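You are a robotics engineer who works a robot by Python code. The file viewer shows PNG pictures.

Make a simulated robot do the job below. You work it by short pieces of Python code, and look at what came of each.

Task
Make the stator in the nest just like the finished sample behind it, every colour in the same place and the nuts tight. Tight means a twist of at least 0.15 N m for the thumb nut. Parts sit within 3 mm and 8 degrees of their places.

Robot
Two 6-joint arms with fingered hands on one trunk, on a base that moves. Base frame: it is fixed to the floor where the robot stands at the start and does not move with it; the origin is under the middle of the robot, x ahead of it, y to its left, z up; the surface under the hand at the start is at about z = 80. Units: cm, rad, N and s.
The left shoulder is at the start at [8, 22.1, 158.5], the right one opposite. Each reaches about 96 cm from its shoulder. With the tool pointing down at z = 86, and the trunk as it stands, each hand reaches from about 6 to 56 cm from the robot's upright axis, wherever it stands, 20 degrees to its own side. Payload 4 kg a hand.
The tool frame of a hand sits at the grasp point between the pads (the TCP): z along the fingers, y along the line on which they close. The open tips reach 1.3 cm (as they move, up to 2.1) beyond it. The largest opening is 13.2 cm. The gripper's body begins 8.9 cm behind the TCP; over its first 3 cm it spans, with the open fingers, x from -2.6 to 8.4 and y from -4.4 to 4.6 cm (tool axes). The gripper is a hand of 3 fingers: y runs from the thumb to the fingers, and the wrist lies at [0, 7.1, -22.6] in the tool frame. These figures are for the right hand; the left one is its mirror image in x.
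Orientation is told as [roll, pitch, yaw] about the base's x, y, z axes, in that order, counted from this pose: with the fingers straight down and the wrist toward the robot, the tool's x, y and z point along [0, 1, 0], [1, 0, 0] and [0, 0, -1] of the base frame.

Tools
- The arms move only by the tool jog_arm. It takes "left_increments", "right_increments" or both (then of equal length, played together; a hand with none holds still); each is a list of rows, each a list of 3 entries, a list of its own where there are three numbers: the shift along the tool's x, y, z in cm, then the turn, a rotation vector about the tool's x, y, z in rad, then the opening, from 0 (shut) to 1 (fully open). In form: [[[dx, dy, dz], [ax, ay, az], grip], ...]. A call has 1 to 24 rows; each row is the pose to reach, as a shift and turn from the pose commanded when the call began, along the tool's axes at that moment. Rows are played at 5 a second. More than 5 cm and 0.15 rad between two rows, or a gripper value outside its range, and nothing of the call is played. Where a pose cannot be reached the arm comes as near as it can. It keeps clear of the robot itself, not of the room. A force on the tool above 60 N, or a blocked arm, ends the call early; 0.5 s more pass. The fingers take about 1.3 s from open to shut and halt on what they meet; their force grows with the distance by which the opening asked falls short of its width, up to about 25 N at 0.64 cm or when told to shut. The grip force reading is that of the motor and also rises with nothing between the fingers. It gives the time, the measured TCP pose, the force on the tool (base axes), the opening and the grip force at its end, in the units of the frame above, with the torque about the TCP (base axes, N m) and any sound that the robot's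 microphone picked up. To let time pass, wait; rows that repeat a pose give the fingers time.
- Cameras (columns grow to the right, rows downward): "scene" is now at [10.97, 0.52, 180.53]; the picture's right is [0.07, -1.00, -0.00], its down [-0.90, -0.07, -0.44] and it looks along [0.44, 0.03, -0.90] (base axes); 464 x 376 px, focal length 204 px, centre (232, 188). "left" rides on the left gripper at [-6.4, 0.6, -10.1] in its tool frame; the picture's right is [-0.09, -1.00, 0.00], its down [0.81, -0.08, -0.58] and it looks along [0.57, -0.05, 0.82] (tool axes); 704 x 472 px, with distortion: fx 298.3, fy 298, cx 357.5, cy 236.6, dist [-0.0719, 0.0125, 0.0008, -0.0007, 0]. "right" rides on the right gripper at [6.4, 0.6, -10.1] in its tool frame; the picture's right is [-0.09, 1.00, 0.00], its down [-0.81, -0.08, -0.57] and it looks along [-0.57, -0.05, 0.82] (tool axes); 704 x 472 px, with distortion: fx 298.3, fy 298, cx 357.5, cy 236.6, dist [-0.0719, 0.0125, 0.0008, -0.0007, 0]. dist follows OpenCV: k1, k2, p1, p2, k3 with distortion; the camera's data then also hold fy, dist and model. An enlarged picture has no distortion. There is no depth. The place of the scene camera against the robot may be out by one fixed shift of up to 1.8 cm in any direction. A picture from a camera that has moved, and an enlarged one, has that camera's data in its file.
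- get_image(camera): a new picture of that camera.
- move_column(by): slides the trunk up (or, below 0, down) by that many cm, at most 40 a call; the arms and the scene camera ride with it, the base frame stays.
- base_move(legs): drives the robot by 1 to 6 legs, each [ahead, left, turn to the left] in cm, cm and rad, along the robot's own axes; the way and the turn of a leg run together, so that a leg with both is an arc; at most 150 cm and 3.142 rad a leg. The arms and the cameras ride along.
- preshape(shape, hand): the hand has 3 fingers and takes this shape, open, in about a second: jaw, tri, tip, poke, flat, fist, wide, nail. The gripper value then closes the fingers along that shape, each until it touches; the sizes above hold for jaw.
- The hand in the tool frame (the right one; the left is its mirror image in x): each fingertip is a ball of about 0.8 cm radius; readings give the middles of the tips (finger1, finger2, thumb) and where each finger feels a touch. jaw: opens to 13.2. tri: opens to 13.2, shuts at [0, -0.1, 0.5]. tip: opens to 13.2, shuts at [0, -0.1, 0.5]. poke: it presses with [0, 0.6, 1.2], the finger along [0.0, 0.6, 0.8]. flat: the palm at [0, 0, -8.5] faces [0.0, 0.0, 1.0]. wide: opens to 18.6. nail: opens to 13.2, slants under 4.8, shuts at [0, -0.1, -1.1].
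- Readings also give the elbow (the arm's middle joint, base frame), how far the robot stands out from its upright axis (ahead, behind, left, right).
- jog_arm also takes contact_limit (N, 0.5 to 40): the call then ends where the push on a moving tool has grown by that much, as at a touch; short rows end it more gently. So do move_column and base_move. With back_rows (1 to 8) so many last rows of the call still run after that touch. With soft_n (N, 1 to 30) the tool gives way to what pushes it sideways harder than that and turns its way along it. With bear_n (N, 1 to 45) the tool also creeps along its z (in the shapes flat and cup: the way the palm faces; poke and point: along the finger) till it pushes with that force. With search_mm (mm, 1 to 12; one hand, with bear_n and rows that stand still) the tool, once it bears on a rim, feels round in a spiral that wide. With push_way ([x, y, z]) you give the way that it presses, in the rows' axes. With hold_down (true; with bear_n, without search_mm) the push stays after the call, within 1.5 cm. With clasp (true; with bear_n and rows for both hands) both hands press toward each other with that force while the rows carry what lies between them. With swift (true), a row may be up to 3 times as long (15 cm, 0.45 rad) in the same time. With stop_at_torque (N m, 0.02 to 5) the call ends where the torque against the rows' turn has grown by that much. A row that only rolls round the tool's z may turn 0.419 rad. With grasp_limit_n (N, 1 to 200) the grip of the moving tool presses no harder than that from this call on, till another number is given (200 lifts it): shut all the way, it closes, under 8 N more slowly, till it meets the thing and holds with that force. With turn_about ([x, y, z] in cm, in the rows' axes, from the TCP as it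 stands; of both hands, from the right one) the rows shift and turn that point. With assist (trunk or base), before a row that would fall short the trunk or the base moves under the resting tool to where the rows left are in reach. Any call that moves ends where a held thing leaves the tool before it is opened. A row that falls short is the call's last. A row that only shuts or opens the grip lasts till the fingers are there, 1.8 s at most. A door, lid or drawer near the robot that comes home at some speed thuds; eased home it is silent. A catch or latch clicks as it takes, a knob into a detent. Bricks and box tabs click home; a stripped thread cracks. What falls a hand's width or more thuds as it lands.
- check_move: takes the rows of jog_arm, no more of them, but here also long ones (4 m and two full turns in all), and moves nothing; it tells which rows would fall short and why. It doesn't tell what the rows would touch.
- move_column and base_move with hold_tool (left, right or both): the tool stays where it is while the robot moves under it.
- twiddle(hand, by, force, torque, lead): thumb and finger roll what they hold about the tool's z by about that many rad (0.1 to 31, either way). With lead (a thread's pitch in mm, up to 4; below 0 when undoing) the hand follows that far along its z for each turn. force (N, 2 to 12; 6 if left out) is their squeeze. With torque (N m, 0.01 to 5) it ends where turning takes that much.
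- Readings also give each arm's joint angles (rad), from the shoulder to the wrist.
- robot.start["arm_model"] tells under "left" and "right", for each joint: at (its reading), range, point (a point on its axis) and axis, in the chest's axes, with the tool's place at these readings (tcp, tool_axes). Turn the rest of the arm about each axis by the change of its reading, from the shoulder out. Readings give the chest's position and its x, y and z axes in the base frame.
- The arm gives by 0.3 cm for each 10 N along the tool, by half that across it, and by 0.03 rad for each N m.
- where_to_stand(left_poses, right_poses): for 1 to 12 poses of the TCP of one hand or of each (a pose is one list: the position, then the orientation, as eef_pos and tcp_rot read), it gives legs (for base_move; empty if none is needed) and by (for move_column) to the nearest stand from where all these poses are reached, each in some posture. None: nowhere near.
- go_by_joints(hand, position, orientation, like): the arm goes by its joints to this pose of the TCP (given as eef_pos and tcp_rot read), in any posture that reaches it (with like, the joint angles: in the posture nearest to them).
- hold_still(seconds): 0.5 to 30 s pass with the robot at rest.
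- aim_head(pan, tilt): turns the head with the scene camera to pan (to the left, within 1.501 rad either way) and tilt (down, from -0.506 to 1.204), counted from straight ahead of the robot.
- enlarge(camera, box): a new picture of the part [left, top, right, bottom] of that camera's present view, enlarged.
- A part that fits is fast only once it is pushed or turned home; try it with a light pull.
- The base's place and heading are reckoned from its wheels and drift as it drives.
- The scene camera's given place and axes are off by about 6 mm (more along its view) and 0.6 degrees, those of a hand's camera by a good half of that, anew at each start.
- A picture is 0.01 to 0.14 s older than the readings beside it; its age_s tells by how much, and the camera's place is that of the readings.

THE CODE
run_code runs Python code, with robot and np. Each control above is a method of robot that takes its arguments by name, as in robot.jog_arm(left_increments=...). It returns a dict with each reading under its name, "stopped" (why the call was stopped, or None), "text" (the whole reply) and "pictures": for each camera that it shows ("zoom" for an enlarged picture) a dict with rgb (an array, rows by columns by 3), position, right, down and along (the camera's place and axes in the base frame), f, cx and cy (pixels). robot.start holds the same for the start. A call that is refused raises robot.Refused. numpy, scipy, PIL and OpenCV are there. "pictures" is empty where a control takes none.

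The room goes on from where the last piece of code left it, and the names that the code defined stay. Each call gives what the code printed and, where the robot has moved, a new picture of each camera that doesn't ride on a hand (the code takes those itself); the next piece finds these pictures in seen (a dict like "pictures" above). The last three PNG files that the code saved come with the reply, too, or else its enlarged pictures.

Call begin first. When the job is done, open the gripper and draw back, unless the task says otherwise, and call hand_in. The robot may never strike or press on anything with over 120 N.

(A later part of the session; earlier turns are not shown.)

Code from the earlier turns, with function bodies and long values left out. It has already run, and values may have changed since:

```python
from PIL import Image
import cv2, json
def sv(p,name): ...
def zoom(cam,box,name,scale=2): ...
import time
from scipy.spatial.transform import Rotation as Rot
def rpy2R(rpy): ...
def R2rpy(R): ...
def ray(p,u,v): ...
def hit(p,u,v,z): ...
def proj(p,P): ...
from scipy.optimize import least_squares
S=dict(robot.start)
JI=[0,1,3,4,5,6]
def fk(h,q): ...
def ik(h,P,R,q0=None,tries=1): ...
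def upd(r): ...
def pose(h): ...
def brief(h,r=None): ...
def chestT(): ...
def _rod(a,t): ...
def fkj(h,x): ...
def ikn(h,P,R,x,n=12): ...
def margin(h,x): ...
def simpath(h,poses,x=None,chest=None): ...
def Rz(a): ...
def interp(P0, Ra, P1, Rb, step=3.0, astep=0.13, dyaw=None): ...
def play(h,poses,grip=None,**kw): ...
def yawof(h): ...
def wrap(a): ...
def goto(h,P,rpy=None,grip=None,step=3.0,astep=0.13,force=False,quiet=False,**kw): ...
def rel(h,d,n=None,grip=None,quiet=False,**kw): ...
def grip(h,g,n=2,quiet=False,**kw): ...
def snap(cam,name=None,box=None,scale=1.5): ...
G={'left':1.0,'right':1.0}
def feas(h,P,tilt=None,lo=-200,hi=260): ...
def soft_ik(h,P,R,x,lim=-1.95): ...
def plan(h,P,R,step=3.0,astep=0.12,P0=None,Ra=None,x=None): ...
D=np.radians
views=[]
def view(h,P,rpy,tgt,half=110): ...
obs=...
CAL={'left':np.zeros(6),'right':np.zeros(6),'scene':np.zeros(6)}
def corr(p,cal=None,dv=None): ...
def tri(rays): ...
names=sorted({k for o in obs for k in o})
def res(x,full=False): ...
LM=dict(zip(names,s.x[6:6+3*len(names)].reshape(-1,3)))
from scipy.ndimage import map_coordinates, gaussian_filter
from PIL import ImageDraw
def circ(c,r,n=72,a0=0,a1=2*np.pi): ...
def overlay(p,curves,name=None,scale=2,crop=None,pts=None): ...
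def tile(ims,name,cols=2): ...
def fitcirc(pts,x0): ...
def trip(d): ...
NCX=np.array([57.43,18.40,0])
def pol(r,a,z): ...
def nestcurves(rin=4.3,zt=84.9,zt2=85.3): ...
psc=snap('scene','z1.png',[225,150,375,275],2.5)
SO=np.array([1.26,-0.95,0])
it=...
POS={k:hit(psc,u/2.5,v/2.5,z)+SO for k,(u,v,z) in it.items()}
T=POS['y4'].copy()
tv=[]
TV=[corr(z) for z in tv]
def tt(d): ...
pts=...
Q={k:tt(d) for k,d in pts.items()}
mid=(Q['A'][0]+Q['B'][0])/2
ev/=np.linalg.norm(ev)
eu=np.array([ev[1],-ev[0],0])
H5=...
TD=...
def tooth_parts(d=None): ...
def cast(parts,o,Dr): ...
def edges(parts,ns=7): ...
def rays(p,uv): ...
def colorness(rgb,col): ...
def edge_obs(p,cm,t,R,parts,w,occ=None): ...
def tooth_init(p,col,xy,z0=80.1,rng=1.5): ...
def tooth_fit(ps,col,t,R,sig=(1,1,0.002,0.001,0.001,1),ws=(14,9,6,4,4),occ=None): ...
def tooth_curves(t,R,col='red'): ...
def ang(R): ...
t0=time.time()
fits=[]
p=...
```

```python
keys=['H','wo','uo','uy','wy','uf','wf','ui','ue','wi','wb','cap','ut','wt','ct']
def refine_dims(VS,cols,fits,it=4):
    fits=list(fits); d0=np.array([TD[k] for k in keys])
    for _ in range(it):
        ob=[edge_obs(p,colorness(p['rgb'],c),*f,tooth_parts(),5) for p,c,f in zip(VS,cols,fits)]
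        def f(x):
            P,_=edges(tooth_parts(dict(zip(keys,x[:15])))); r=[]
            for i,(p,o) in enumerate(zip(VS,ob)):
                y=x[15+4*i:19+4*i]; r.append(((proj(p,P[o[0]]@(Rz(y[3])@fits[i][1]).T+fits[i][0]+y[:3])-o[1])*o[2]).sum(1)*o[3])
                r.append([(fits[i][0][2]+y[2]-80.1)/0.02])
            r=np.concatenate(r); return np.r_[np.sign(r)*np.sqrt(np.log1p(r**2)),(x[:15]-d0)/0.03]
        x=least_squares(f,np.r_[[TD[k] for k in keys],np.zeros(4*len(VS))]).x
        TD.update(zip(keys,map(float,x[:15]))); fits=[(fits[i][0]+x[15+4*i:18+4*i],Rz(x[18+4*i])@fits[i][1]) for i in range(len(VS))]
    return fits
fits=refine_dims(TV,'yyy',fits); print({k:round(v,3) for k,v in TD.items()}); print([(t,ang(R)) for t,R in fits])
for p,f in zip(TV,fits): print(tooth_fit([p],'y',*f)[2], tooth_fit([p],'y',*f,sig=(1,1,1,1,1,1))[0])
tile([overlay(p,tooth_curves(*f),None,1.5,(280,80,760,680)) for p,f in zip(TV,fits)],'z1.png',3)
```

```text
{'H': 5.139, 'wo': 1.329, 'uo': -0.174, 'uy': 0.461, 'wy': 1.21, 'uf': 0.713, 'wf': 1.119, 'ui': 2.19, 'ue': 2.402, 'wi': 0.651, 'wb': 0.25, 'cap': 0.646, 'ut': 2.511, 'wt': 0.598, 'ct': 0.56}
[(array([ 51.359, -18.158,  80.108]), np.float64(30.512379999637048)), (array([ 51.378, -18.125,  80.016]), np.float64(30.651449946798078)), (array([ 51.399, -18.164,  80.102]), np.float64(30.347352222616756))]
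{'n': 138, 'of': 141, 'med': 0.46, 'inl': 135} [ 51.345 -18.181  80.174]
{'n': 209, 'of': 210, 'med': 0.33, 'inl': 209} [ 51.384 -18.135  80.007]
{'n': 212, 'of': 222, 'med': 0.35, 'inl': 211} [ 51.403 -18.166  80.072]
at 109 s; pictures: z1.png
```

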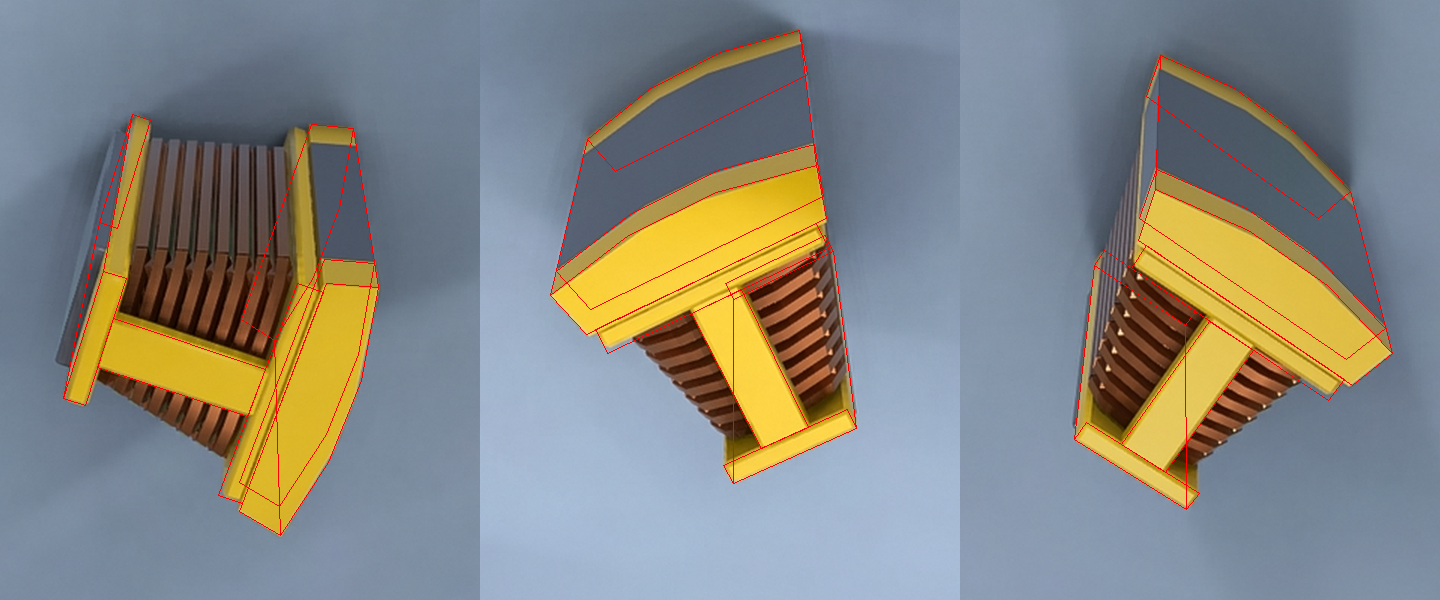

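```python
H6='''
ZT=80.07
def zoomat(h,tgt,cm=4.0,full=None):
    p=corr(full if full is not None else snap(h)); u,v=proj(p,tgt)[0]
    half=max(40,cm*298/((np.array(tgt)-p['position'])@p['along']))
    half=min(half,235); u=np.clip(u,half*1.49,704-half*1.49); v=np.clip(v,half,472-half)
    return corr(snap(h,None,[u-half*1.49,v-half,u+half*1.49,v+half]))
def find_tooth(h,k,rng=1.5,full=None):
    c=POS[k].copy(); c[2]=83
    p=zoomat(h,c,4.0,full); t,R,sc=tooth_init(p,k[0],c,ZT,rng); t,R,inf=tooth_fit([p],k[0],t,R); inf['sc']=round(float(sc),2)
    return p,t,R,inf
def crop_ov(p,curves,c,size=330,span=3.6):
    u,v=proj(p,c)[0]; hw=span*p['f']/((np.array(c)-p['position'])@p['along']); s=size/(2*hw)
    return overlay(p,curves,None,s,tuple(int(a) for a in (u*s-size/2,v*s-size/2,u*s+size/2,v*s+size/2)))
'''
open('helpers.py','a').write(H6); exec(H6)
TP={}; ims=[]
rel('right',(0,0,7))
for P,ks in [((56,-33,98),['y3','b4']),((72,-18,98),['y2','b3','b2']),((73,-3,98),['g3','y1','g2','g4'])]:
    goto('right',P,D(-125) if P[1]<-10 else D(-115)); upd(robot.hold_still(seconds=0.5)); f=snap('right')
    for k in ks:
        p,t,R,inf=find_tooth('right',k,1.5,f); TP[k]=(t,R); print(k,t,round(ang(R),1),inf); ims.append(crop_ov(p,tooth_curves(t,R),t+R@[1.1,0,2.5]))
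TP['y4']=fits[2]
tile(ims,'z1.png',4)
```

```text
r t=111 pos [ 52.35 -17.58  98.2 ] rpy [ 0.002 -0.006  2.797] F [ 0.   0.2 -0.2] M [ 0.01 -0.01  0.01] w 13.20 gf 0.1 q [ 0.46 -0.42  0.    2.05  0.24 -0.97  2.77]
r t=114 pos [ 56.06 -33.32  97.88] rpy [-0.003  0.008 -2.186] F [ 0.1 -0.4  0.8] M [-0.03  0.01  0.01] w 13.20 gf 0.0 q [ 0.81  0.17  0.    1.47  0.68 -1.87  1.31]
y3 [ 57.945 -25.29   80.07 ] -91.8 {'n': 146, 'of': 159, 'med': 0.42, 'inl': 134, 'sc': 0.69}
b4 [ 57.577 -41.408  80.07 ] -164.1 {'n': 195, 'of': 209, 'med': 0.45, 'inl': 193, 'sc': 1.0}
r t=116 pos [ 72.05 -17.76  97.94] rpy [ 0.002 -0.004 -2.175] F [0.  0.4 0. ] M [-0.02  0.01  0.02] w 13.20 gf 0.1 q [ 0.31  0.2   0.    1.43  0.69 -1.55  1.69]
y2 [ 72.305 -14.847  80.07 ] 157.2 {'n': 199, 'of': 201, 'med': 0.42, 'inl': 197, 'sc': 0.78}
b3 [ 68.964 -20.612  80.07 ] 83.0 {'n': 187, 'of': 188, 'med': 0.55, 'inl': 183, 'sc': 1.0}
b2 [ 78.782 -21.932  80.07 ] -82.5 {'n': 65, 'of': 75, 'med': 0.51, 'inl': 63, 'sc': 0.75}
r t=119 pos [73.06 -2.95 97.9 ] rpy [-0.005 -0.003 -2.012] F [-0.1 -0.5 -0.4] M [0.01 0.03 0.  ] w 13.20 gf 0.0 q [-0.01  0.12  0.    1.53  0.67 -1.47  1.82]
g3 [68.361 -5.493 80.071] -123.7 {'n': 216, 'of': 222, 'med': 0.4, 'inl': 208, 'sc': 1.0}
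y1 [80.089 -2.644 80.07 ] -40.3 {'n': 119, 'of': 120, 'med': 0.46, 'inl': 117, 'sc': 0.76}
g2 [69.73   2.652 80.071] -150.1 {'n': 202, 'of': 219, 'med': 0.66, 'inl': 184, 'sc': 1.0}
g4 [71.751  4.833 80.07 ] -8.3 {'n': 135, 'of': 137, 'med': 0.55, 'inl': 130, 'sc': 1.0}
at 119 s; pictures: scene, z1.png
```

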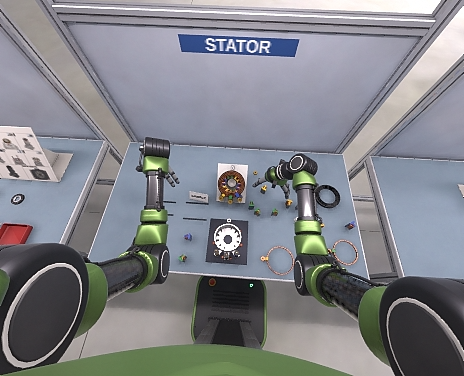

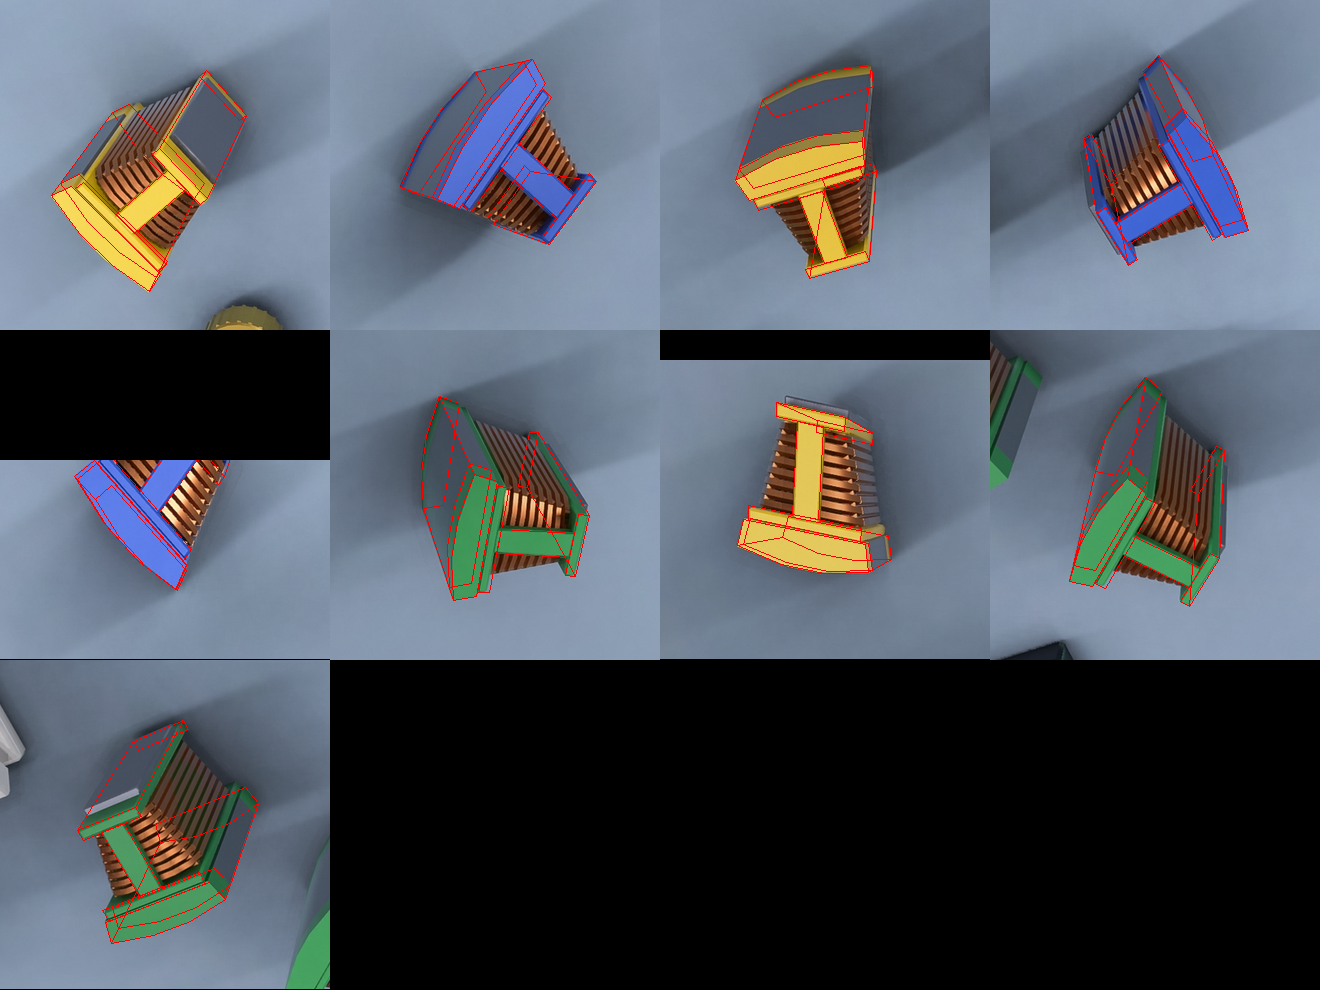

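```python
def toolview(h,p,x,name=None):
    # rectify the plane x=const of the tool frame
    P,R=pose(h); ys=np.arange(-8,8,0.02); zs=np.arange(-7,3,0.02); Y,Z=np.meshgrid(ys,zs)
    W=np.c_[np.full(Y.size,x),Y.ravel(),Z.ravel()]@R.T+P; uv=proj(corr(p),W).reshape(*Y.shape,2).astype(np.float32)
    im=cv2.remap(np.asarray(p['rgb']),uv[...,0],uv[...,1],cv2.INTER_LINEAR); im=Image.fromarray(im); d=ImageDraw.Draw(im)
    for k in range(-8,9): d.line([(k+8)*50,0,(k+8)*50,500],fill=(255,0,0) if k==0 else (90,90,90))
    for k in range(-7,4): d.line([0,(k+7)*50,800,(k+7)*50],fill=(255,0,0) if k==0 else (90,90,90))
    for t in S[h+'_fingertips']: u,v=(t[1]+8)*50,(t[2]+7)*50; d.ellipse([u-40,v-40,u+40,v+40],outline='yellow')
    return im
goto('right',(60,-8,98),D(-115),grip=0.205); grip('right',0.205); p=snap('right')
tile([toolview('right',p,0),toolview('right',p,1.2)],'z1.png',1)
```

```text
r t=121 pos [59.95 -8.06 97.91] rpy [ 0.005  0.002 -2.01 ] F [ 0.1  0.  -0.1] M [-0.02 -0.02  0.02] w 3.47 gf 0.1 q [ 0.22 -0.18  0.    1.85  0.7  -1.63  1.65]
r t=122 pos [59.97 -8.07 97.89] rpy [ 0.004  0.001 -2.01 ] F [-0.9  0.9  0.2] M [ 0.02  0.02 -0.01] w 2.58 gf 0.0 q [ 0.22 -0.18  0.    1.85  0.7  -1.63  1.65]
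   tips [[1.27, 2.03, 0.65], [-1.14, 2.08, 0.65], [0.07, -2.2, 0.4]] {}
at 122 s; pictures: scene, z1.png
```

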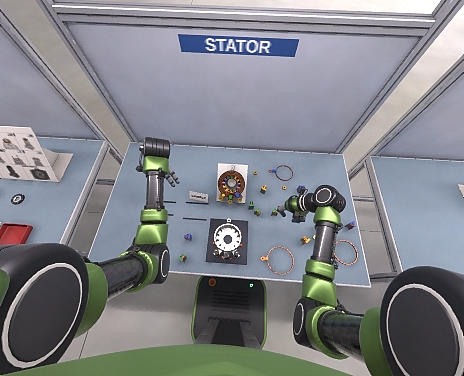

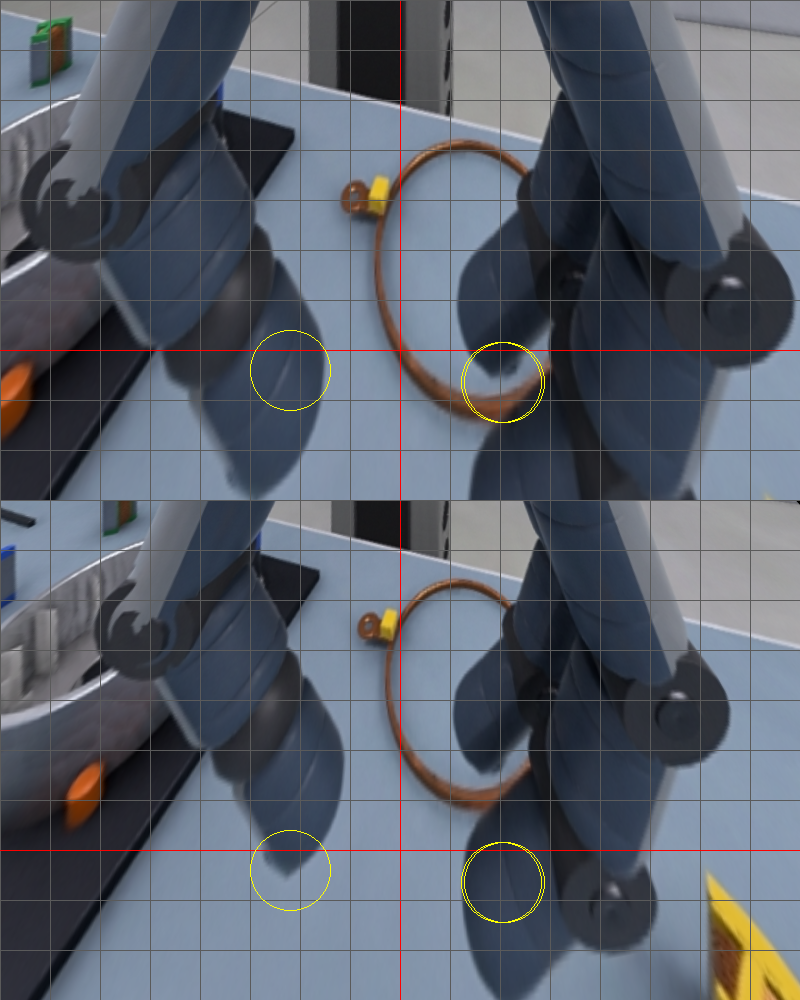

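```python
goto('right',(58,-22,98),D(-125),grip=0.3)
goto('left',(60,40,102),D(-150))
lv=[]
for P,rpy in [((57.4,18.4,97),(0,0,D(-195))),((57.4,18.4,97),(0,0,D(-130))),((54,21,97),(-0.3,-0.25,D(-150))),((57.4,18.4,98),(0,0,D(60))),((57.4,18.4,98),(0,0,D(110)))]:
    lv.append(view('left',P,rpy,NCX+[0,0,85],150))
tile([Image.fromarray(z['rgb']) for z in lv],'z1.png',2)
```

```text
r t=123 pos [ 58.16 -22.06  98.04] rpy [ 0.003  0.005 -2.177] F [ 0.2  1.3 -0.3] M [-0.01  0.01  0.01] w 3.88 gf 0.1 q [ 0.6  -0.04  0.    1.72  0.71 -1.77  1.49]
l t=126 pos [ 60.25  40.03 101.91] rpy [-0.002  0.    -2.617] F [-0.1 -0.9  0.3] M [ 0.   -0.05 -0.01] w 13.18 gf 0.0 q [-0.1  -0.54  0.    2.23 -0.52 -1.21 -2.26]
l t=128 pos [57.25 18.05 96.9 ] rpy [ 0.003 -0.003  2.888] F [-0.2 -0.3  0.7] M [0.01 0.03 0.01] w 13.18 gf 0.0 q [-0.8  -0.33  0.    1.95 -0.5  -1.12 -2.29]
l t=131 pos [57.48 18.6  97.05] rpy [ 0.004  0.005 -2.275] F [-0.7  0.  -0.1] M [-0.02 -0.02 -0.01] w 13.18 gf 0.1 q [-0.86 -0.15  0.    1.8  -0.69 -1.85 -1.35]
l t=134 pos [53.88 21.06 97.15] rpy [-0.299 -0.247 -2.621] F [0.  0.9 0.5] M [ 0.02  0.   -0.01] w 13.18 gf 0.1 q [-0.76 -0.13  0.    1.78 -0.5  -1.82 -1.9 ]
l t=141 pos [57.57 18.44 97.95] rpy [0.004 0.008 1.049] F [ 0.5 -0.3  0. ] M [ 0.03 -0.01  0.01] w 13.18 gf 0.0 q [-0.41 -0.22  0.    1.89  0.7  -1.59  1.7 ]
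l t=144 pos [57.33 18.3  97.96] rpy [0.004 0.003 1.921] F [ 0.6  0.2 -0.2] M [-0.02  0.   -0.01] w 13.18 gf 0.1 q [-0.54 -0.36  0.    2.    0.37 -1.03  2.56]
at 145 s; pictures: scene, z1.png
```

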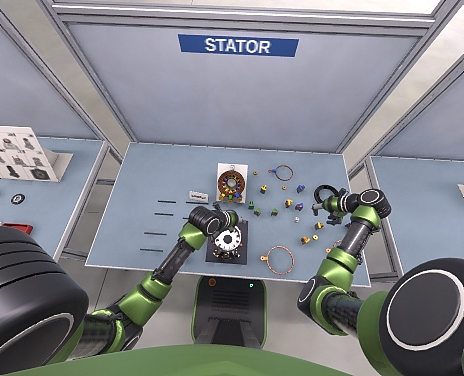

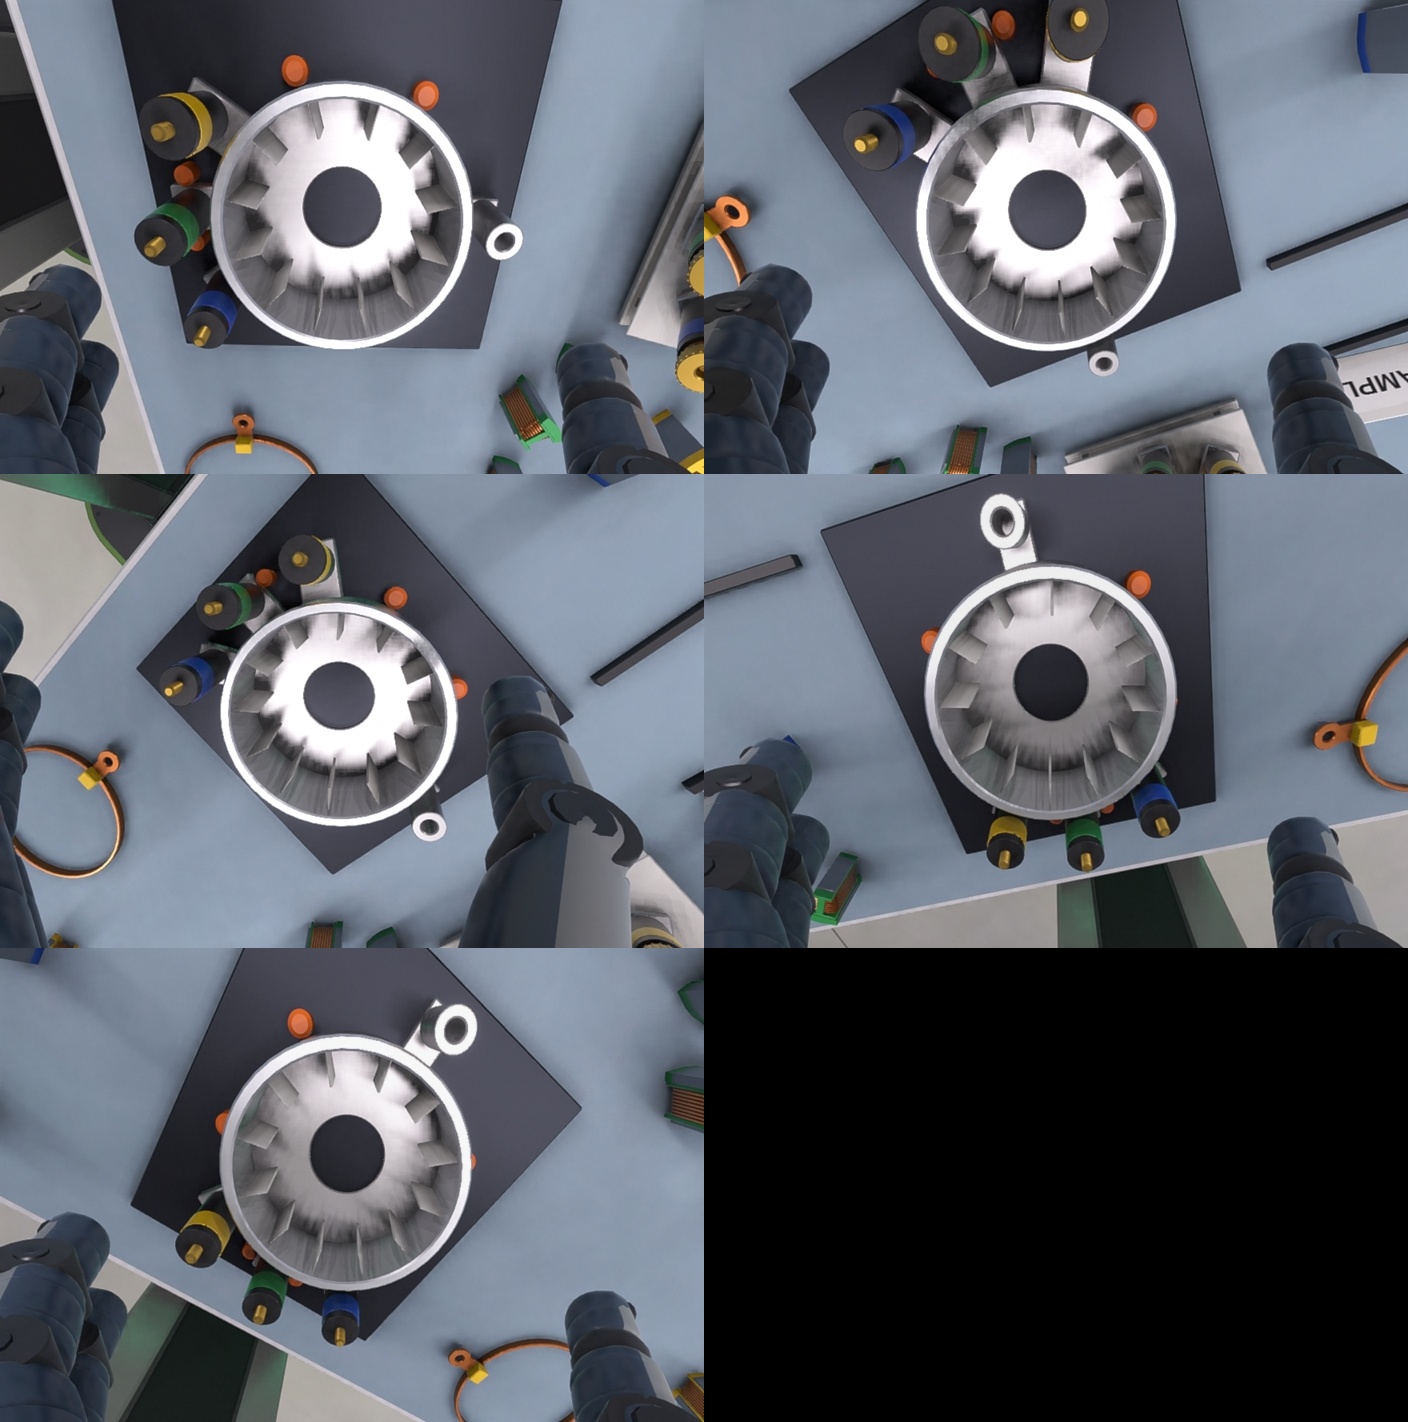

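```python
obsL=[dict(sY=(158,133),sG=(151,248),sB=(199,341),sock=(504,241),FR=(479,349),NR=(187,343)),
dict(sB=(155,145),sG=(238,42),sY=(376,19),sock=(399,362),NR=(85,90),FR=(286,387),FL=(537,290)),
dict(sY=(298,84),sG=(211,134),sB=(168,218),sock=(429,353),NR=(136,194),FR=(333,400),FL=(574,242)),
dict(sock=(298,47),FL=(117,57),NL=(263,380),NR=(512,327),sY=(300,391),sG=(383,394),sB=(460,357)),
dict(sock=(456,81),FR=(582,160),NL=(131,256),NR=(365,392),sY=(191,310),sG=(259,372),sB=(340,394))]
allv=views+lv; allo=[{k:(u/2,v/2) for k,(u,v) in o.items()} for o in obs]+obsL
def res(x,full=False):
    X=x[12:12+3*len(names)].reshape(-1,3); dv=x[12+3*len(names):].reshape(-1,6); r=[]
    for i,o in enumerate(allo):
        q=corr(allv[i],x[:6] if i<6 else x[6:12],dv[i])
        for k,uv in o.items(): r+=list((proj(q,X[names.index(k)])[0]-np.array(uv))/0.5)
    if full: return np.array(r)*0.5
    return np.r_[r,x[:3]/0.35,x[3:6]/0.006,x[6:9]/0.35,x[9:12]/0.006,(dv/[.05,.05,.05,.0015,.0015,.0015]).ravel()]
x0=np.r_[CAL['right'],np.zeros(6),np.array([LM[k] for k in names]).ravel(),np.zeros(6*11)]
s2=least_squares(res,x0); print(np.std(res(s2.x,True)),s2.x[:6],s2.x[6:12]); print(np.sqrt(np.diag(np.linalg.inv(s2.jac.T@s2.jac)))[:15])
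LM2=dict(zip(names,s2.x[12:12+3*len(names)].reshape(-1,3))); print({k:LM2[k]-LM[k] for k in LM}); print(s2.x[12+3*len(names):].reshape(-1,6))
```

```text
0.3975411311560691 [ 0.224  0.268 -0.597  0.005 -0.001  0.002] [ 0.206 -0.209 -0.203  0.002  0.003  0.005]
[0.035 0.096 0.093 0.002 0.002 0.002 0.04  0.094 0.097 0.002 0.002 0.003 0.165 0.093 0.386]
{'FL': array([ 0.118,  0.04 , -0.461]), 'FR': array([-0.02 , -0.183, -0.368]), 'NL': array([-0.125,  0.129, -0.362]), 'NR': array([-0.218, -0.052, -0.292]), 'sB': array([-0.167, -0.041, -0.259]), 'sG': array([-0.148,  0.025, -0.283]), 'sY': array([-0.105,  0.055, -0.27 ]), 'sock': array([ 0.022, -0.081, -0.337])}
[[ 0.029  0.015  0.022  0.001 -0.001  0.   ]
 [-0.11  -0.042 -0.026 -0.001  0.003 -0.   ]
 [-0.039 -0.059  0.001 -0.001  0.    -0.001]
 [-0.002  0.016 -0.044  0.     0.001  0.001]
 [ 0.002 -0.005 -0.003 -0.     0.     0.   ]
 [-0.096  0.052  0.057  0.001  0.001 -0.   ]
 [ 0.071  0.042 -0.006  0.002 -0.     0.001]
 [ 0.088 -0.011 -0.064 -0.    -0.001 -0.   ]
 [ 0.016 -0.041  0.042 -0.001 -0.001  0.001]
 [ 0.08  -0.01   0.01  -0.    -0.002 -0.001]
 [-0.04   0.043  0.01  -0.     0.001  0.   ]]
at 145 s; pictures: none, as the robot has not moved
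```

```python
goto('left',(54,34,97),D(90),grip=0.3)
goto('left',(56,33,90),D(90)); 
goto('right',(58,-4,92),D(-115),grip=0.205)
goto('right',(58,-4,83.2),D(-115)); grip('right',0.205)
r=rel('right',(0,0,-3),n=15,contact_limit=2.0)
r=upd(robot.hold_still(seconds=0.6)); print(r['text'][r['text'].find('right_eef'):r['text'].find('right_joint')])
rel('right',(0,0,3)); goto('right',(58,-8,92),D(-115))
```

```text
l t=146 pos [54.09 33.85 97.03] rpy [-0.004 -0.002  1.574] F [ 1.2  0.5 -0.1] M [ 0.03 -0.04 -0.03] w 4.02 gf 0.1 q [ 0.16 -0.56  0.    2.09  0.7  -1.52  1.58]
l t=148 pos [55.76 33.16 89.97] rpy [ 0.001 -0.005  1.567] F [ 0.6 -0.2 -0.3] M [0.01 0.03 0.  ] w 3.92 gf 0.1 q [ 0.12 -0.46  0.    1.83  0.71 -1.38  1.49]
r t=150 pos [57.98 -4.05 92.  ] rpy [ 0.001 -0.009 -2.009] F [ 0.1  0.7 -0.2] M [ 0.04  0.01 -0.02] w 2.70 gf 0.0 q [ 0.11 -0.25  0.    1.74  0.69 -1.42  1.62]
r t=151 pos [57.94 -3.83 83.32] rpy [-0.003  0.    -2.012] F [ 0.1  0.1 -0.9] M [-0.02  0.01  0.  ] w 2.70 gf 0.1 q [ 0.12 -0.17  0.    1.4   0.74 -1.23  1.44]
r t=151 pos [57.91 -3.83 83.29] rpy [-0.003  0.    -2.012] F [ 0.1 -0.3  0.2] M [ 0.    0.03 -0.01] w 2.70 gf 0.1 q [ 0.12 -0.17  0.    1.4   0.74 -1.23  1.44]
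   tips [[1.26, 2.04, 0.48], [-1.22, 2.19, 0.52], [0.0, -2.37, 0.37]] {}
r t=154 pos [57.98 -3.97 81.52] rpy [-0.003  0.    -2.012] F [ 0.1 -0.5  1.2] M [ 0.03  0.01 -0.03] w 2.74 gf 0.1 q [ 0.12 -0.15  0.    1.32  0.76 -1.19  1.4 ] STOP: stopped in row 11 (right hand): the force on the tool changed by as much as was asked; the commanded pose now lies on the row's line, as far along as the tool got
right_eef_pos: [57.96, -3.97, 81.52]
right_tcp_rot: [-0.003, 0.0, -2.012]
right_wrist_force: [0.4, 0.3, 1.5]
right_mean force: [0.63, -0.19, 1.5]
right_moment: [0.0, 0.04, 0.01]
right_grip_width: 2.75
right_grip_force: 0.0
right_shape: jaw
right_fingertips: [[1.26, 2.04, 0.48], [-1.22, 2.19, 0.52], [0.0, -2.37, 0.37]]
right_touch: [-, [-1.02, 2.09, 1.6], [0.31, -2.5, 1.45]]

r t=156 pos [58.07 -3.87 84.46] rpy [-0.003  0.002 -2.012] F [-0.4 -0.5  0.6] M [-0.02  0.   -0.01] w 2.75 gf 0.1 q [ 0.12 -0.18  0.    1.45  0.74 -1.26  1.47]
r t=157 pos [57.91 -7.99 91.98] rpy [-0.002  0.002 -2.005] F [ 0.9 -0.1 -0.2] M [0.   0.04 0.02] w 2.76 gf 0.1 q [ 0.25 -0.21  0.    1.7   0.7  -1.52  1.51]
at 157 s; pictures: scene
```

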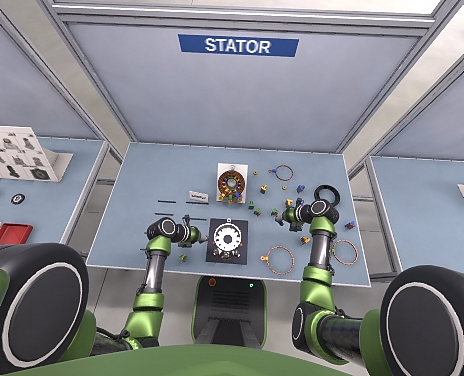

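```python
def res2(x):
    X=x[12:12+3*len(names)].reshape(-1,3)
    return np.r_[res(x),(np.mean([X[names.index(k),2] for k in ('FL','FR','NL','NR')])-80.87)/0.02]
s2=least_squares(res2,s2.x); print(np.std(res(s2.x,True)),s2.x[:6],s2.x[6:12])
LM2=dict(zip(names,s2.x[12:12+3*len(names)].reshape(-1,3))); print({k:LM2[k]-LM[k] for k in LM}); DV2=s2.x[12+3*len(names):].reshape(-1,6); print(DV2)
CAL['right']=s2.x[:6].copy(); CAL['left']=s2.x[6:12].copy(); LM=LM2
H7='''
def gray(p): return gaussian_filter(np.asarray(p['rgb'],float).mean(2),0.7)
def circ_obs(p,g,P,Nout,pol,w,thr=12):
    # pol=+1: darker toward Nout, -1: brighter toward Nout, 0: either
    uv=proj(p,P); Tn=np.cross([0,0,1.],Nout); tv=proj(p,P+0.01*Tn)-uv; n=np.c_[-tv[:,1],tv[:,0]]; n/=np.linalg.norm(n,axis=1)[:,None]
    n*=np.sign(((proj(p,P+0.01*Nout)-uv)*n).sum(1))[:,None]
    s=np.arange(-w-1,w+1.01,0.5); sm=uv[:,None,:]+s[None,:,None]*n[:,None,:]
    v=map_coordinates(g,[sm[...,1]-0.5,sm[...,0]-0.5],order=1,mode='nearest'); gr=v[:,:-4]-v[:,4:]; ss=s[2:-2]
    gr=np.abs(gr) if pol==0 else gr*pol
    k=(gr*(1-0.3*np.abs(ss)/w)).argmax(1); gm=gr[np.arange(len(k)),k]
    wg=np.clip(gr-0.5*gm[:,None],0,None)*(np.abs(ss[None]-ss[k][:,None])<2); off=(wg*ss).sum(1)/(wg.sum(1)+1e-9)
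    ok=(gm>thr)&(uv[:,0]>w)&(uv[:,0]<g.shape[1]-w)&(uv[:,1]>w)&(uv[:,1]<g.shape[0]-w)
    return ok,uv+off[:,None]*n,n
def fit_circles(p,c,specs,ws=(8,5,3,3),sig=(.3,.3,.08),n=120,mask=None,g=None,thr=12):
    # specs: (radius,z,polarity); gives the shift of the set of circles
    g=gray(p) if g is None else g; a=np.linspace(0,2*np.pi,n,endpoint=False); N=np.c_[np.cos(a),np.sin(a),0*a]; x=np.zeros(3)
    Ps=[np.array([c[0],c[1],z])+r*N for r,z,pol in specs]
    for w in ws:
        ob=[circ_obs(p,g,P+x,N,sp[2],w,thr) for P,sp in zip(Ps,specs)]
        if mask is not None: ob=[(ok&mask(P+x),uv,nn) for P,(ok,uv,nn) in zip(Ps,ob)]
        def f(x,raw=False):
            r=np.concatenate([((proj(p,P[ok]+x)-uv[ok])*nn[ok]).sum(1) for P,(ok,uv,nn) in zip(Ps,ob) if ok.any()])
            if raw: return r
            fs=max(0.7,w/4); return np.r_[np.sign(r)*fs*np.sqrt(np.log1p((r/fs)**2))*0.5,x/np.array(sig)]
        x=least_squares(f,x).x
    r=f(x,True); return x,dict(n=len(r),med=round(float(np.median(np.abs(r))),2),inl=int((np.abs(r)<1).sum()))
'''
open('helpers.py','a').write(H7); exec(H7)
AV=[corr(allv[i],None,DV2[i]) for i in range(11)]
for nm,sp in {'out':(6.09,86.6,1),'in':(5.66,86.6,-1),'hole':(2.25,81.4,-1)}.items():
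    x=np.array([57.4,18.4,sp[1],sp[0]]); a=np.linspace(0,2*np.pi,90,endpoint=False); N=np.c_[np.cos(a),np.sin(a),0*a]
    for w in (5,3,2):
        ob=[circ_obs(p,gray(p),x[:3]+x[3]*N,N,sp[2],w,20) for p in AV]
        f=lambda x:np.concatenate([((proj(p,x[:3]+x[3]*N[ok])-uv[ok])*nn[ok]).sum(1) for p,(ok,uv,nn) in zip(AV,ob)])
        s3=least_squares(f,x,loss='cauchy',f_scale=0.7); x=s3.x
    print(nm,x,len(s3.fun),np.median(np.abs(s3.fun)))
```

```text
0.39747827260637586 [ 0.226  0.333 -0.582  0.005 -0.     0.002] [ 0.198 -0.148 -0.185  0.002  0.003  0.004]
{'FL': array([-0.009, -0.024, -0.147]), 'FR': array([-0.102, -0.046, -0.054]), 'NL': array([-0.031,  0.014, -0.046]), 'NR': array([-0.078,  0.036,  0.025]), 'sB': array([-0.084,  0.001, -0.037]), 'sG': array([-0.062,  0.018, -0.061]), 'sY': array([-0.043,  0.004, -0.049]), 'sock': array([-0.058, -0.05 , -0.09 ])}
[[ 0.032  0.006  0.024  0.001 -0.001  0.   ]
 [-0.106 -0.053 -0.026 -0.001  0.003 -0.   ]
 [-0.035 -0.064  0.004 -0.001  0.    -0.001]
 [-0.01   0.027 -0.034  0.001  0.001  0.001]
 [-0.003 -0.013 -0.01  -0.001  0.     0.   ]
 [-0.096  0.049  0.052  0.001  0.001 -0.   ]
 [ 0.075  0.048 -0.004  0.002 -0.     0.001]
 [ 0.096 -0.002 -0.062 -0.    -0.001 -0.   ]
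 [ 0.013 -0.044  0.049 -0.001 -0.001  0.001]
 [ 0.074 -0.002  0.006 -0.    -0.002 -0.001]
 [-0.041  0.048  0.005 -0.     0.001  0.   ]]
out [57.353 18.4   86.799  6.076] 975 0.3553036704971722
in [57.378 18.363 86.578  5.655] 949 0.6075622297358204
hole [57.36  18.383 81.401  2.242] 990 0.24098234342392455
at 157 s; pictures: none, as the robot has not moved
```

```python
NCX=np.array([57.36,18.39,0]); NA=D(-10.9); ZF=81.40
NSPEC=[(6.076,86.8,1),(5.655,86.58,-1),(2.242,81.40,-1)]
POS['b1']=np.array([60.3,37.5,85]); POS['g1']=np.array([51,40,85])
goto('left',(52,38,96),D(90)); upd(robot.hold_still(seconds=0.5)); f=snap('left'); ims=[]
for k in ('b1','g1'):
    p,t,R,inf=find_tooth('left',k,2.5,f); TP[k]=(t,R); print(k,t,round(ang(R),1),inf); ims.append(crop_ov(p,tooth_curves(t,R),t+R@[1.1,0,2.5]))
tile(ims,'z1.png',2)
H8='''
def cfg(h,P,yaw,dz=0):
    # best in-range posture of the main branch for a downward pose
    c,C=chestT(); c=c+[0,0,dz]; best=(-9,None); Pl=C.T@(np.array(P,float)-c); R=C.T@rpy2R([0,0,yaw])
    for q7 in (-2.4,-1.2,0,1.2,2.4):
        x,e=ikn(h,Pl,R,[0,0,1.5,0.5*np.sign(q7),-1.5,q7],25)
        if e<0.1 and x[4]<0 and margin(h,x)>best[0]: best=(margin(h,x),x)
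    return best
def pocket(k,dr=0.0):
    a=NA-np.radians(30*k); R=Rz(a+np.pi); return np.array([NCX[0],NCX[1],ZF])-R@[5.34-dr,0,0],R
'''
open('helpers.py','a').write(H8); exec(H8)
for k in sorted(TP):
    t,R=TP[k]; h='left' if k in('b1','g1') else 'right'; c=t+R@[1.2,0,4.7]; a=D(ang(R))
    print(k,h,'fingers-out yaw %4.0f'%np.degrees(wrap(a+np.pi)),[round(cfg(h,c+[0,0,z],a+np.pi,dz)[0],2) for dz,z in ((0,0),(0,4),(-8,0),(-8,4))],' thumb-out',[round(cfg(h,c+[0,0,z],a,dz)[0],2) for dz,z in ((0,0),(0,4),(-8,0),(-8,4))])
for k in range(12):
    t,R=pocket(k); c=t+R@[1.2,0,0]; c[2]=91.8; a=D(ang(R))
    print(k,'GYYBBGGYYBBG'[k],'fo',[round(cfg(h,c,a+np.pi)[0],2) for h in('right','left')],'to',[round(cfg(h,c,a)[0],2) for h in('right','left')])
```

```text
l t=158 pos [53.41 36.36 93.99] rpy [ 0.001 -0.002  1.564] F [-0.1 -1.1 -0.3] M [-0.01 -0.01  0.03] w 3.92 gf 0.0 q [ 0.29 -0.55  0.    2.    0.69 -1.54  1.41]
b1 [60.132 35.817 80.07 ] 81.8 {'n': 77, 'of': 77, 'med': 0.55, 'inl': 70, 'sc': 1.0}
g1 [51.834 38.32  80.07 ] 37.7 {'n': 19, 'of': 135, 'med': 0.77, 'inl': 13, 'sc': 0.55}
b1 left fingers-out yaw  -98 [np.float64(0.47), np.float64(0.38), np.float64(0.29), np.float64(0.2)]  thumb-out [np.float64(0.53), np.float64(0.44), np.float64(0.35), np.float64(0.26)]
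b2 right fingers-out yaw   97 [-9, np.float64(0.58), np.float64(0.85), np.float64(0.76)]  thumb-out [-9, -9, -9, np.float64(0.32)]
b3 right fingers-out yaw  -97 [np.float64(0.54), np.float64(0.39), np.float64(0.28), np.float64(0.17)]  thumb-out [np.float64(0.8), np.float64(0.69), np.float64(0.59), np.float64(0.49)]
b4 right fingers-out yaw   16 [-9, np.float64(0.46), np.float64(0.31), np.float64(0.2)]  thumb-out [np.float64(0.68), np.float64(0.78), np.float64(0.67), np.float64(0.57)]
g1 left fingers-out yaw -142 [np.float64(0.6), np.float64(0.55), np.float64(0.51), np.float64(0.43)]  thumb-out [np.float64(0.17), np.float64(0.06), np.float64(-0.04), np.float64(-0.14)]
g2 right fingers-out yaw   30 [np.float64(0.24), np.float64(0.06), np.float64(-0.08), np.float64(-0.2)]  thumb-out [np.float64(0.67), np.float64(0.59), np.float64(0.52), np.float64(0.47)]
g3 right fingers-out yaw   56 [np.float64(0.37), np.float64(0.25), np.float64(0.14), np.float64(0.04)]  thumb-out [np.float64(0.86), np.float64(0.76), np.float64(0.67), np.float64(0.58)]
g4 right fingers-out yaw  172 [np.float64(0.43), np.float64(0.36), np.float64(0.3), np.float64(0.26)]  thumb-out [-9, np.float64(0.17), np.float64(-0.01), np.float64(-0.16)]
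y1 right fingers-out yaw  140 [np.float64(0.62), np.float64(0.9), np.float64(0.84), np.float64(0.76)]  thumb-out [-9, -9, -9, np.float64(0.15)]
y2 right fingers-out yaw  -23 [-9, np.float64(0.15), np.float64(-0.03), np.float64(-0.18)]  thumb-out [np.float64(0.1), np.float64(0.07), np.float64(0.04), np.float64(0.03)]
y3 right fingers-out yaw   88 [np.float64(0.98), np.float64(0.88), np.float64(0.79), np.float64(0.69)]  thumb-out [np.float64(0.29), np.float64(0.16), np.float64(0.05), np.float64(-0.06)]
y4 right fingers-out yaw -150 [np.float64(0.81), np.float64(0.73), np.float64(0.64), np.float64(0.55)]  thumb-out [np.float64(0.28), np.float64(0.17), np.float64(0.07), np.float64(-0.03)]
0 G fo [np.float64(-0.0), np.float64(-0.08)] to [np.float64(0.88), np.float64(0.74)]
1 Y fo [np.float64(0.18), np.float64(-0.15)] to [np.float64(0.62), np.float64(0.04)]
2 Y fo [np.float64(0.46), np.float64(-0.12)] to [np.float64(0.29), np.float64(0.46)]
3 B fo [np.float64(0.82), np.float64(0.0)] to [np.float64(0.01), np.float64(0.85)]
4 B fo [np.float64(0.39), np.float64(0.22)] to [np.float64(-0.15), np.float64(0.51)]
5 G fo [np.float64(0.37), np.float64(0.53)] to [np.float64(-0.15), np.float64(0.19)]
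6 G fo [np.float64(0.81), np.float64(0.75)] to [np.float64(0.01), np.float64(-0.06)]
7 Y fo [np.float64(0.46), np.float64(0.13)] to [np.float64(0.28), np.float64(-0.18)]
8 Y fo [np.float64(0.18), np.float64(0.67)] to [np.float64(0.61), np.float64(-0.13)]
9 B fo [np.float64(-0.0), np.float64(0.7)] to [np.float64(0.89), np.float64(0.07)]
10 B fo [np.float64(-0.09), np.float64(0.35)] to [np.float64(0.25), np.float64(0.37)]
11 G fo [np.float64(-0.09), np.float64(0.09)] to [np.float64(0.24), np.float64(0.7)]
at 159 s; pictures: scene, z1.png
```

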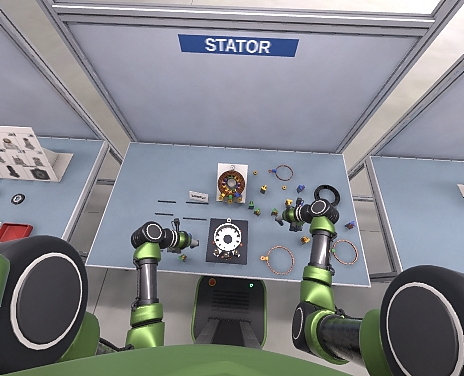

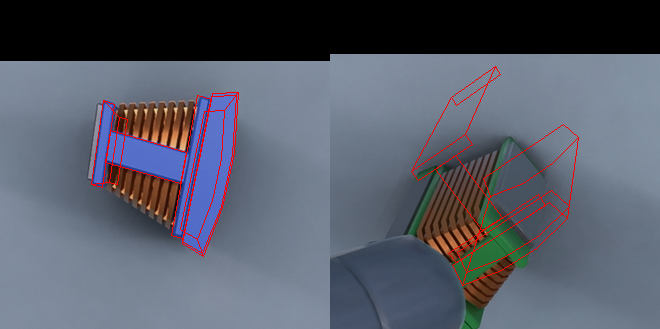

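```python
r=goto('left',(64,42,98),D(90)); print(r['text'][:300])
H9='''
def _mn(s):
    al=np.array([-0.572*s,-0.0528,0.8186]); ri=np.array([-0.0925,0.9957*s,0.0]); al/=np.linalg.norm(al); ri-=al*(ri@al); ri/=np.linalg.norm(ri)
    return np.array([ri,np.cross(al,ri),al]).T
MN={'right':_mn(1),'left':_mn(-1)}; CN={'right':np.array([6.43,0.58,-10.15]),'left':np.array([-6.43,0.58,-10.15])}
def tcp_from(p):
    h=p['cam']; M=MN[h]@Rot.from_rotvec(CAL[h][3:]).as_matrix(); c=CN[h]+MN[h]@CAL[h][:3]
    R=np.array([p['right'],p['down'],p['along']]).T@M.T; return p['position']-R@c,R
def move_by(h,dP,dR=None,n=None,quiet=True,R=None,**kw):
    R=pose(h)[1] if R is None else R; dP=np.array(dP,float); rv=np.zeros(3) if dR is None else R.T@Rot.from_matrix(dR).as_rotvec()
    n=n or int(max(2,np.ceil(np.linalg.norm(dP)/1.5),np.ceil(np.linalg.norm(rv)/0.1)))
    r=upd(robot.jog_arm(**{h+'_increments':[[(R.T@dP*k/n).tolist(),(rv*k/n).tolist(),float(G[h])] for k in range(1,n+1)]},**kw))
    if not quiet or r['stopped']: brief(h,r)
    return r
def finger_occ(h,p,rad=1.0):
    P,R=tcp_from(p); segs=[]
    for t in S[h+'_fingertips']:
        t=np.array(t); s=np.sign(t[1]); a=t+[0,s*1.6,-1.1]; b=a+[0,s*2.0,-2.2]
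        segs+=[t+(a-t)*f for f in np.linspace(0,1,5)]+[a+(b-a)*f for f in np.linspace(0,1,6)]
    Cs=np.array(segs)@R.T+P
    def occ(Pw,o):
        d=Pw-o; L=np.linalg.norm(d,axis=1); d=d/L[:,None]; tc=d@(Cs-o).T; d2=((Cs-o)**2).sum(1)[None]-tc**2
        return ((d2<rad**2)&(tc<L[:,None]+0.3)).any(1)
    return occ
def route(h,wps,step=3.0,astep=0.12,softend=False,dry=False,grip=None,**kw):
    # waypoints (P,R); the turn happens between waypoints, whichever way round is in range
    c,C=chestT(); P0,Ra=pose(h); x=np.array(S[h+'_joint angles'])[JI]; allp=[]; W=9
    for j,(P,R) in enumerate(wps):
        P=np.array(P,float); R=Ra if R is None else (R if np.ndim(R)==2 else rpy2R([0,0,R]))
        d=wrap(R2rpy(R)[2]-R2rpy(Ra)[2]); opts=[]
        for dy in (d,d-np.sign(d)*2*np.pi):
            ps=interp(P0,Ra,P,R,step,astep,dy); xx=x; w=9; out=[]
            for i,(Pp,Rp) in enumerate(ps):
                if i==len(ps)-1 and j==len(wps)-1 and not softend: xx,e=ikn(h,C.T@(Pp-c),C.T@Rp,xx); soft=False
                else: xx,e,soft=soft_ik(h,C.T@(Pp-c),C.T@Rp,xx,lim=-1.97)
                if soft: Rp=C@fkj(h,xx)[1]
                w=min(w,margin(h,xx) if e<0.1 else -9); out.append((Pp,Rp))
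            opts.append((w,out,xx))
            if w>0: break
        w,out,x=max(opts,key=lambda o:o[0]); W=min(W,w); allp+=out; P0,Ra=P,R
    fin=[]; Pl,Rl=pose(h)
    for Pp,Rp in allp: fin+=interp(Pl,Rl,Pp,Rp,4.5,0.14); Pl,Rl=Pp,Rp
    if dry: return W,fin,x
    if W<-0.015: raise RuntimeError('route not feasible %.2f %s'%(W,np.round(x,2)))
    r=play(h,fin,grip,**kw); err=np.linalg.norm(pose(h)[0]-fin[-1][0])
    if r['stopped'] or err>0.6: brief(h,r); raise RuntimeError('route ended %.1f cm short: %s'%(err,r['text'][:300]))
    return r
def still(s=0.5): return upd(robot.hold_still(seconds=s))
def grasp_pose(t,R,mode,depth=1.0):
    a=np.arctan2(R[1,0],R[0,0]); yaw=a+np.pi if mode=='fo' else a
    uc=(1.25 if mode=='fo' else 1.07)
    return t+R@[uc,0,TD['H']-depth+0.5],rpy2R([0,0,yaw])
def touch(h): return S.get(h+'_touch')
def upd(r):
    for k in ('left_touch','right_touch','sound','sounds'): S.pop(k,None)
    for k,v in r.items():
        if k not in ('pictures','text'): S[k]=v
    for ln in r.get('text','').split(chr(10)):
        if 'sound' in ln or 'heard' in ln: print('   >>',ln)
    return r
'''
open('helpers.py','a').write(H9); exec(H9)
for z in allv:
    q=corr(z); P,R=tcp_from(q); print(z['cam'],P-z['hand'][0],Rot.from_matrix(R@z['hand'][1].T).as_rotvec())
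```

```text
l t=159 pos [53.67 36.41 93.96] rpy [ 0.    -0.003  1.565] F [ 0.5  0.4 -0.1] M [0.   0.01 0.05] w 3.92 gf 0.0 q [ 0.3  -0.55  0.    2.    0.69 -1.55  1.41]
t: 159.1
left_eef_pos: [53.67, 36.41, 93.96]
left_tcp_rot: [0.0, -0.003, 1.565]
left_wrist_force: [0.5, 0.4, -0.1]
left_moment: [0.0, 0.01, 0.05]
left_grip_width: 3.92
left_grip_force: 0.0
left_shape: jaw
left_fingertips: [[-1.19, 2.8, 0.45], [1.11, 2.66, 0.54], [0.09, -2.88, 0.35]]
left_joint angle
right [ 0.069 -0.078  0.023] [ 0.001 -0.    -0.001]
right [0.161 0.082 0.078] [ 0.001 -0.001 -0.001]
right [0.04  0.08  0.072] [-0.    -0.001  0.002]
right [0.087 0.026 0.096] [-0.001  0.001 -0.001]
right [ 0.009 -0.086 -0.009] [ 0. -0. -0.]
right [ 0.256 -0.119  0.046] [ 0.    -0.001 -0.002]
left [-0.117  0.061  0.118] [-0.001 -0.002 -0.002]
left [-0.103 -0.08   0.131] [-0.002  0.    -0.001]
left [ 0.025 -0.057 -0.198] [-0.002 -0.001  0.002]
left [-0.128 -0.043 -0.019] [ 0.001  0.002 -0.002]
left [ 0.056 -0.014  0.065] [-0.001  0.001  0.001]
at 159 s; pictures: scene
```

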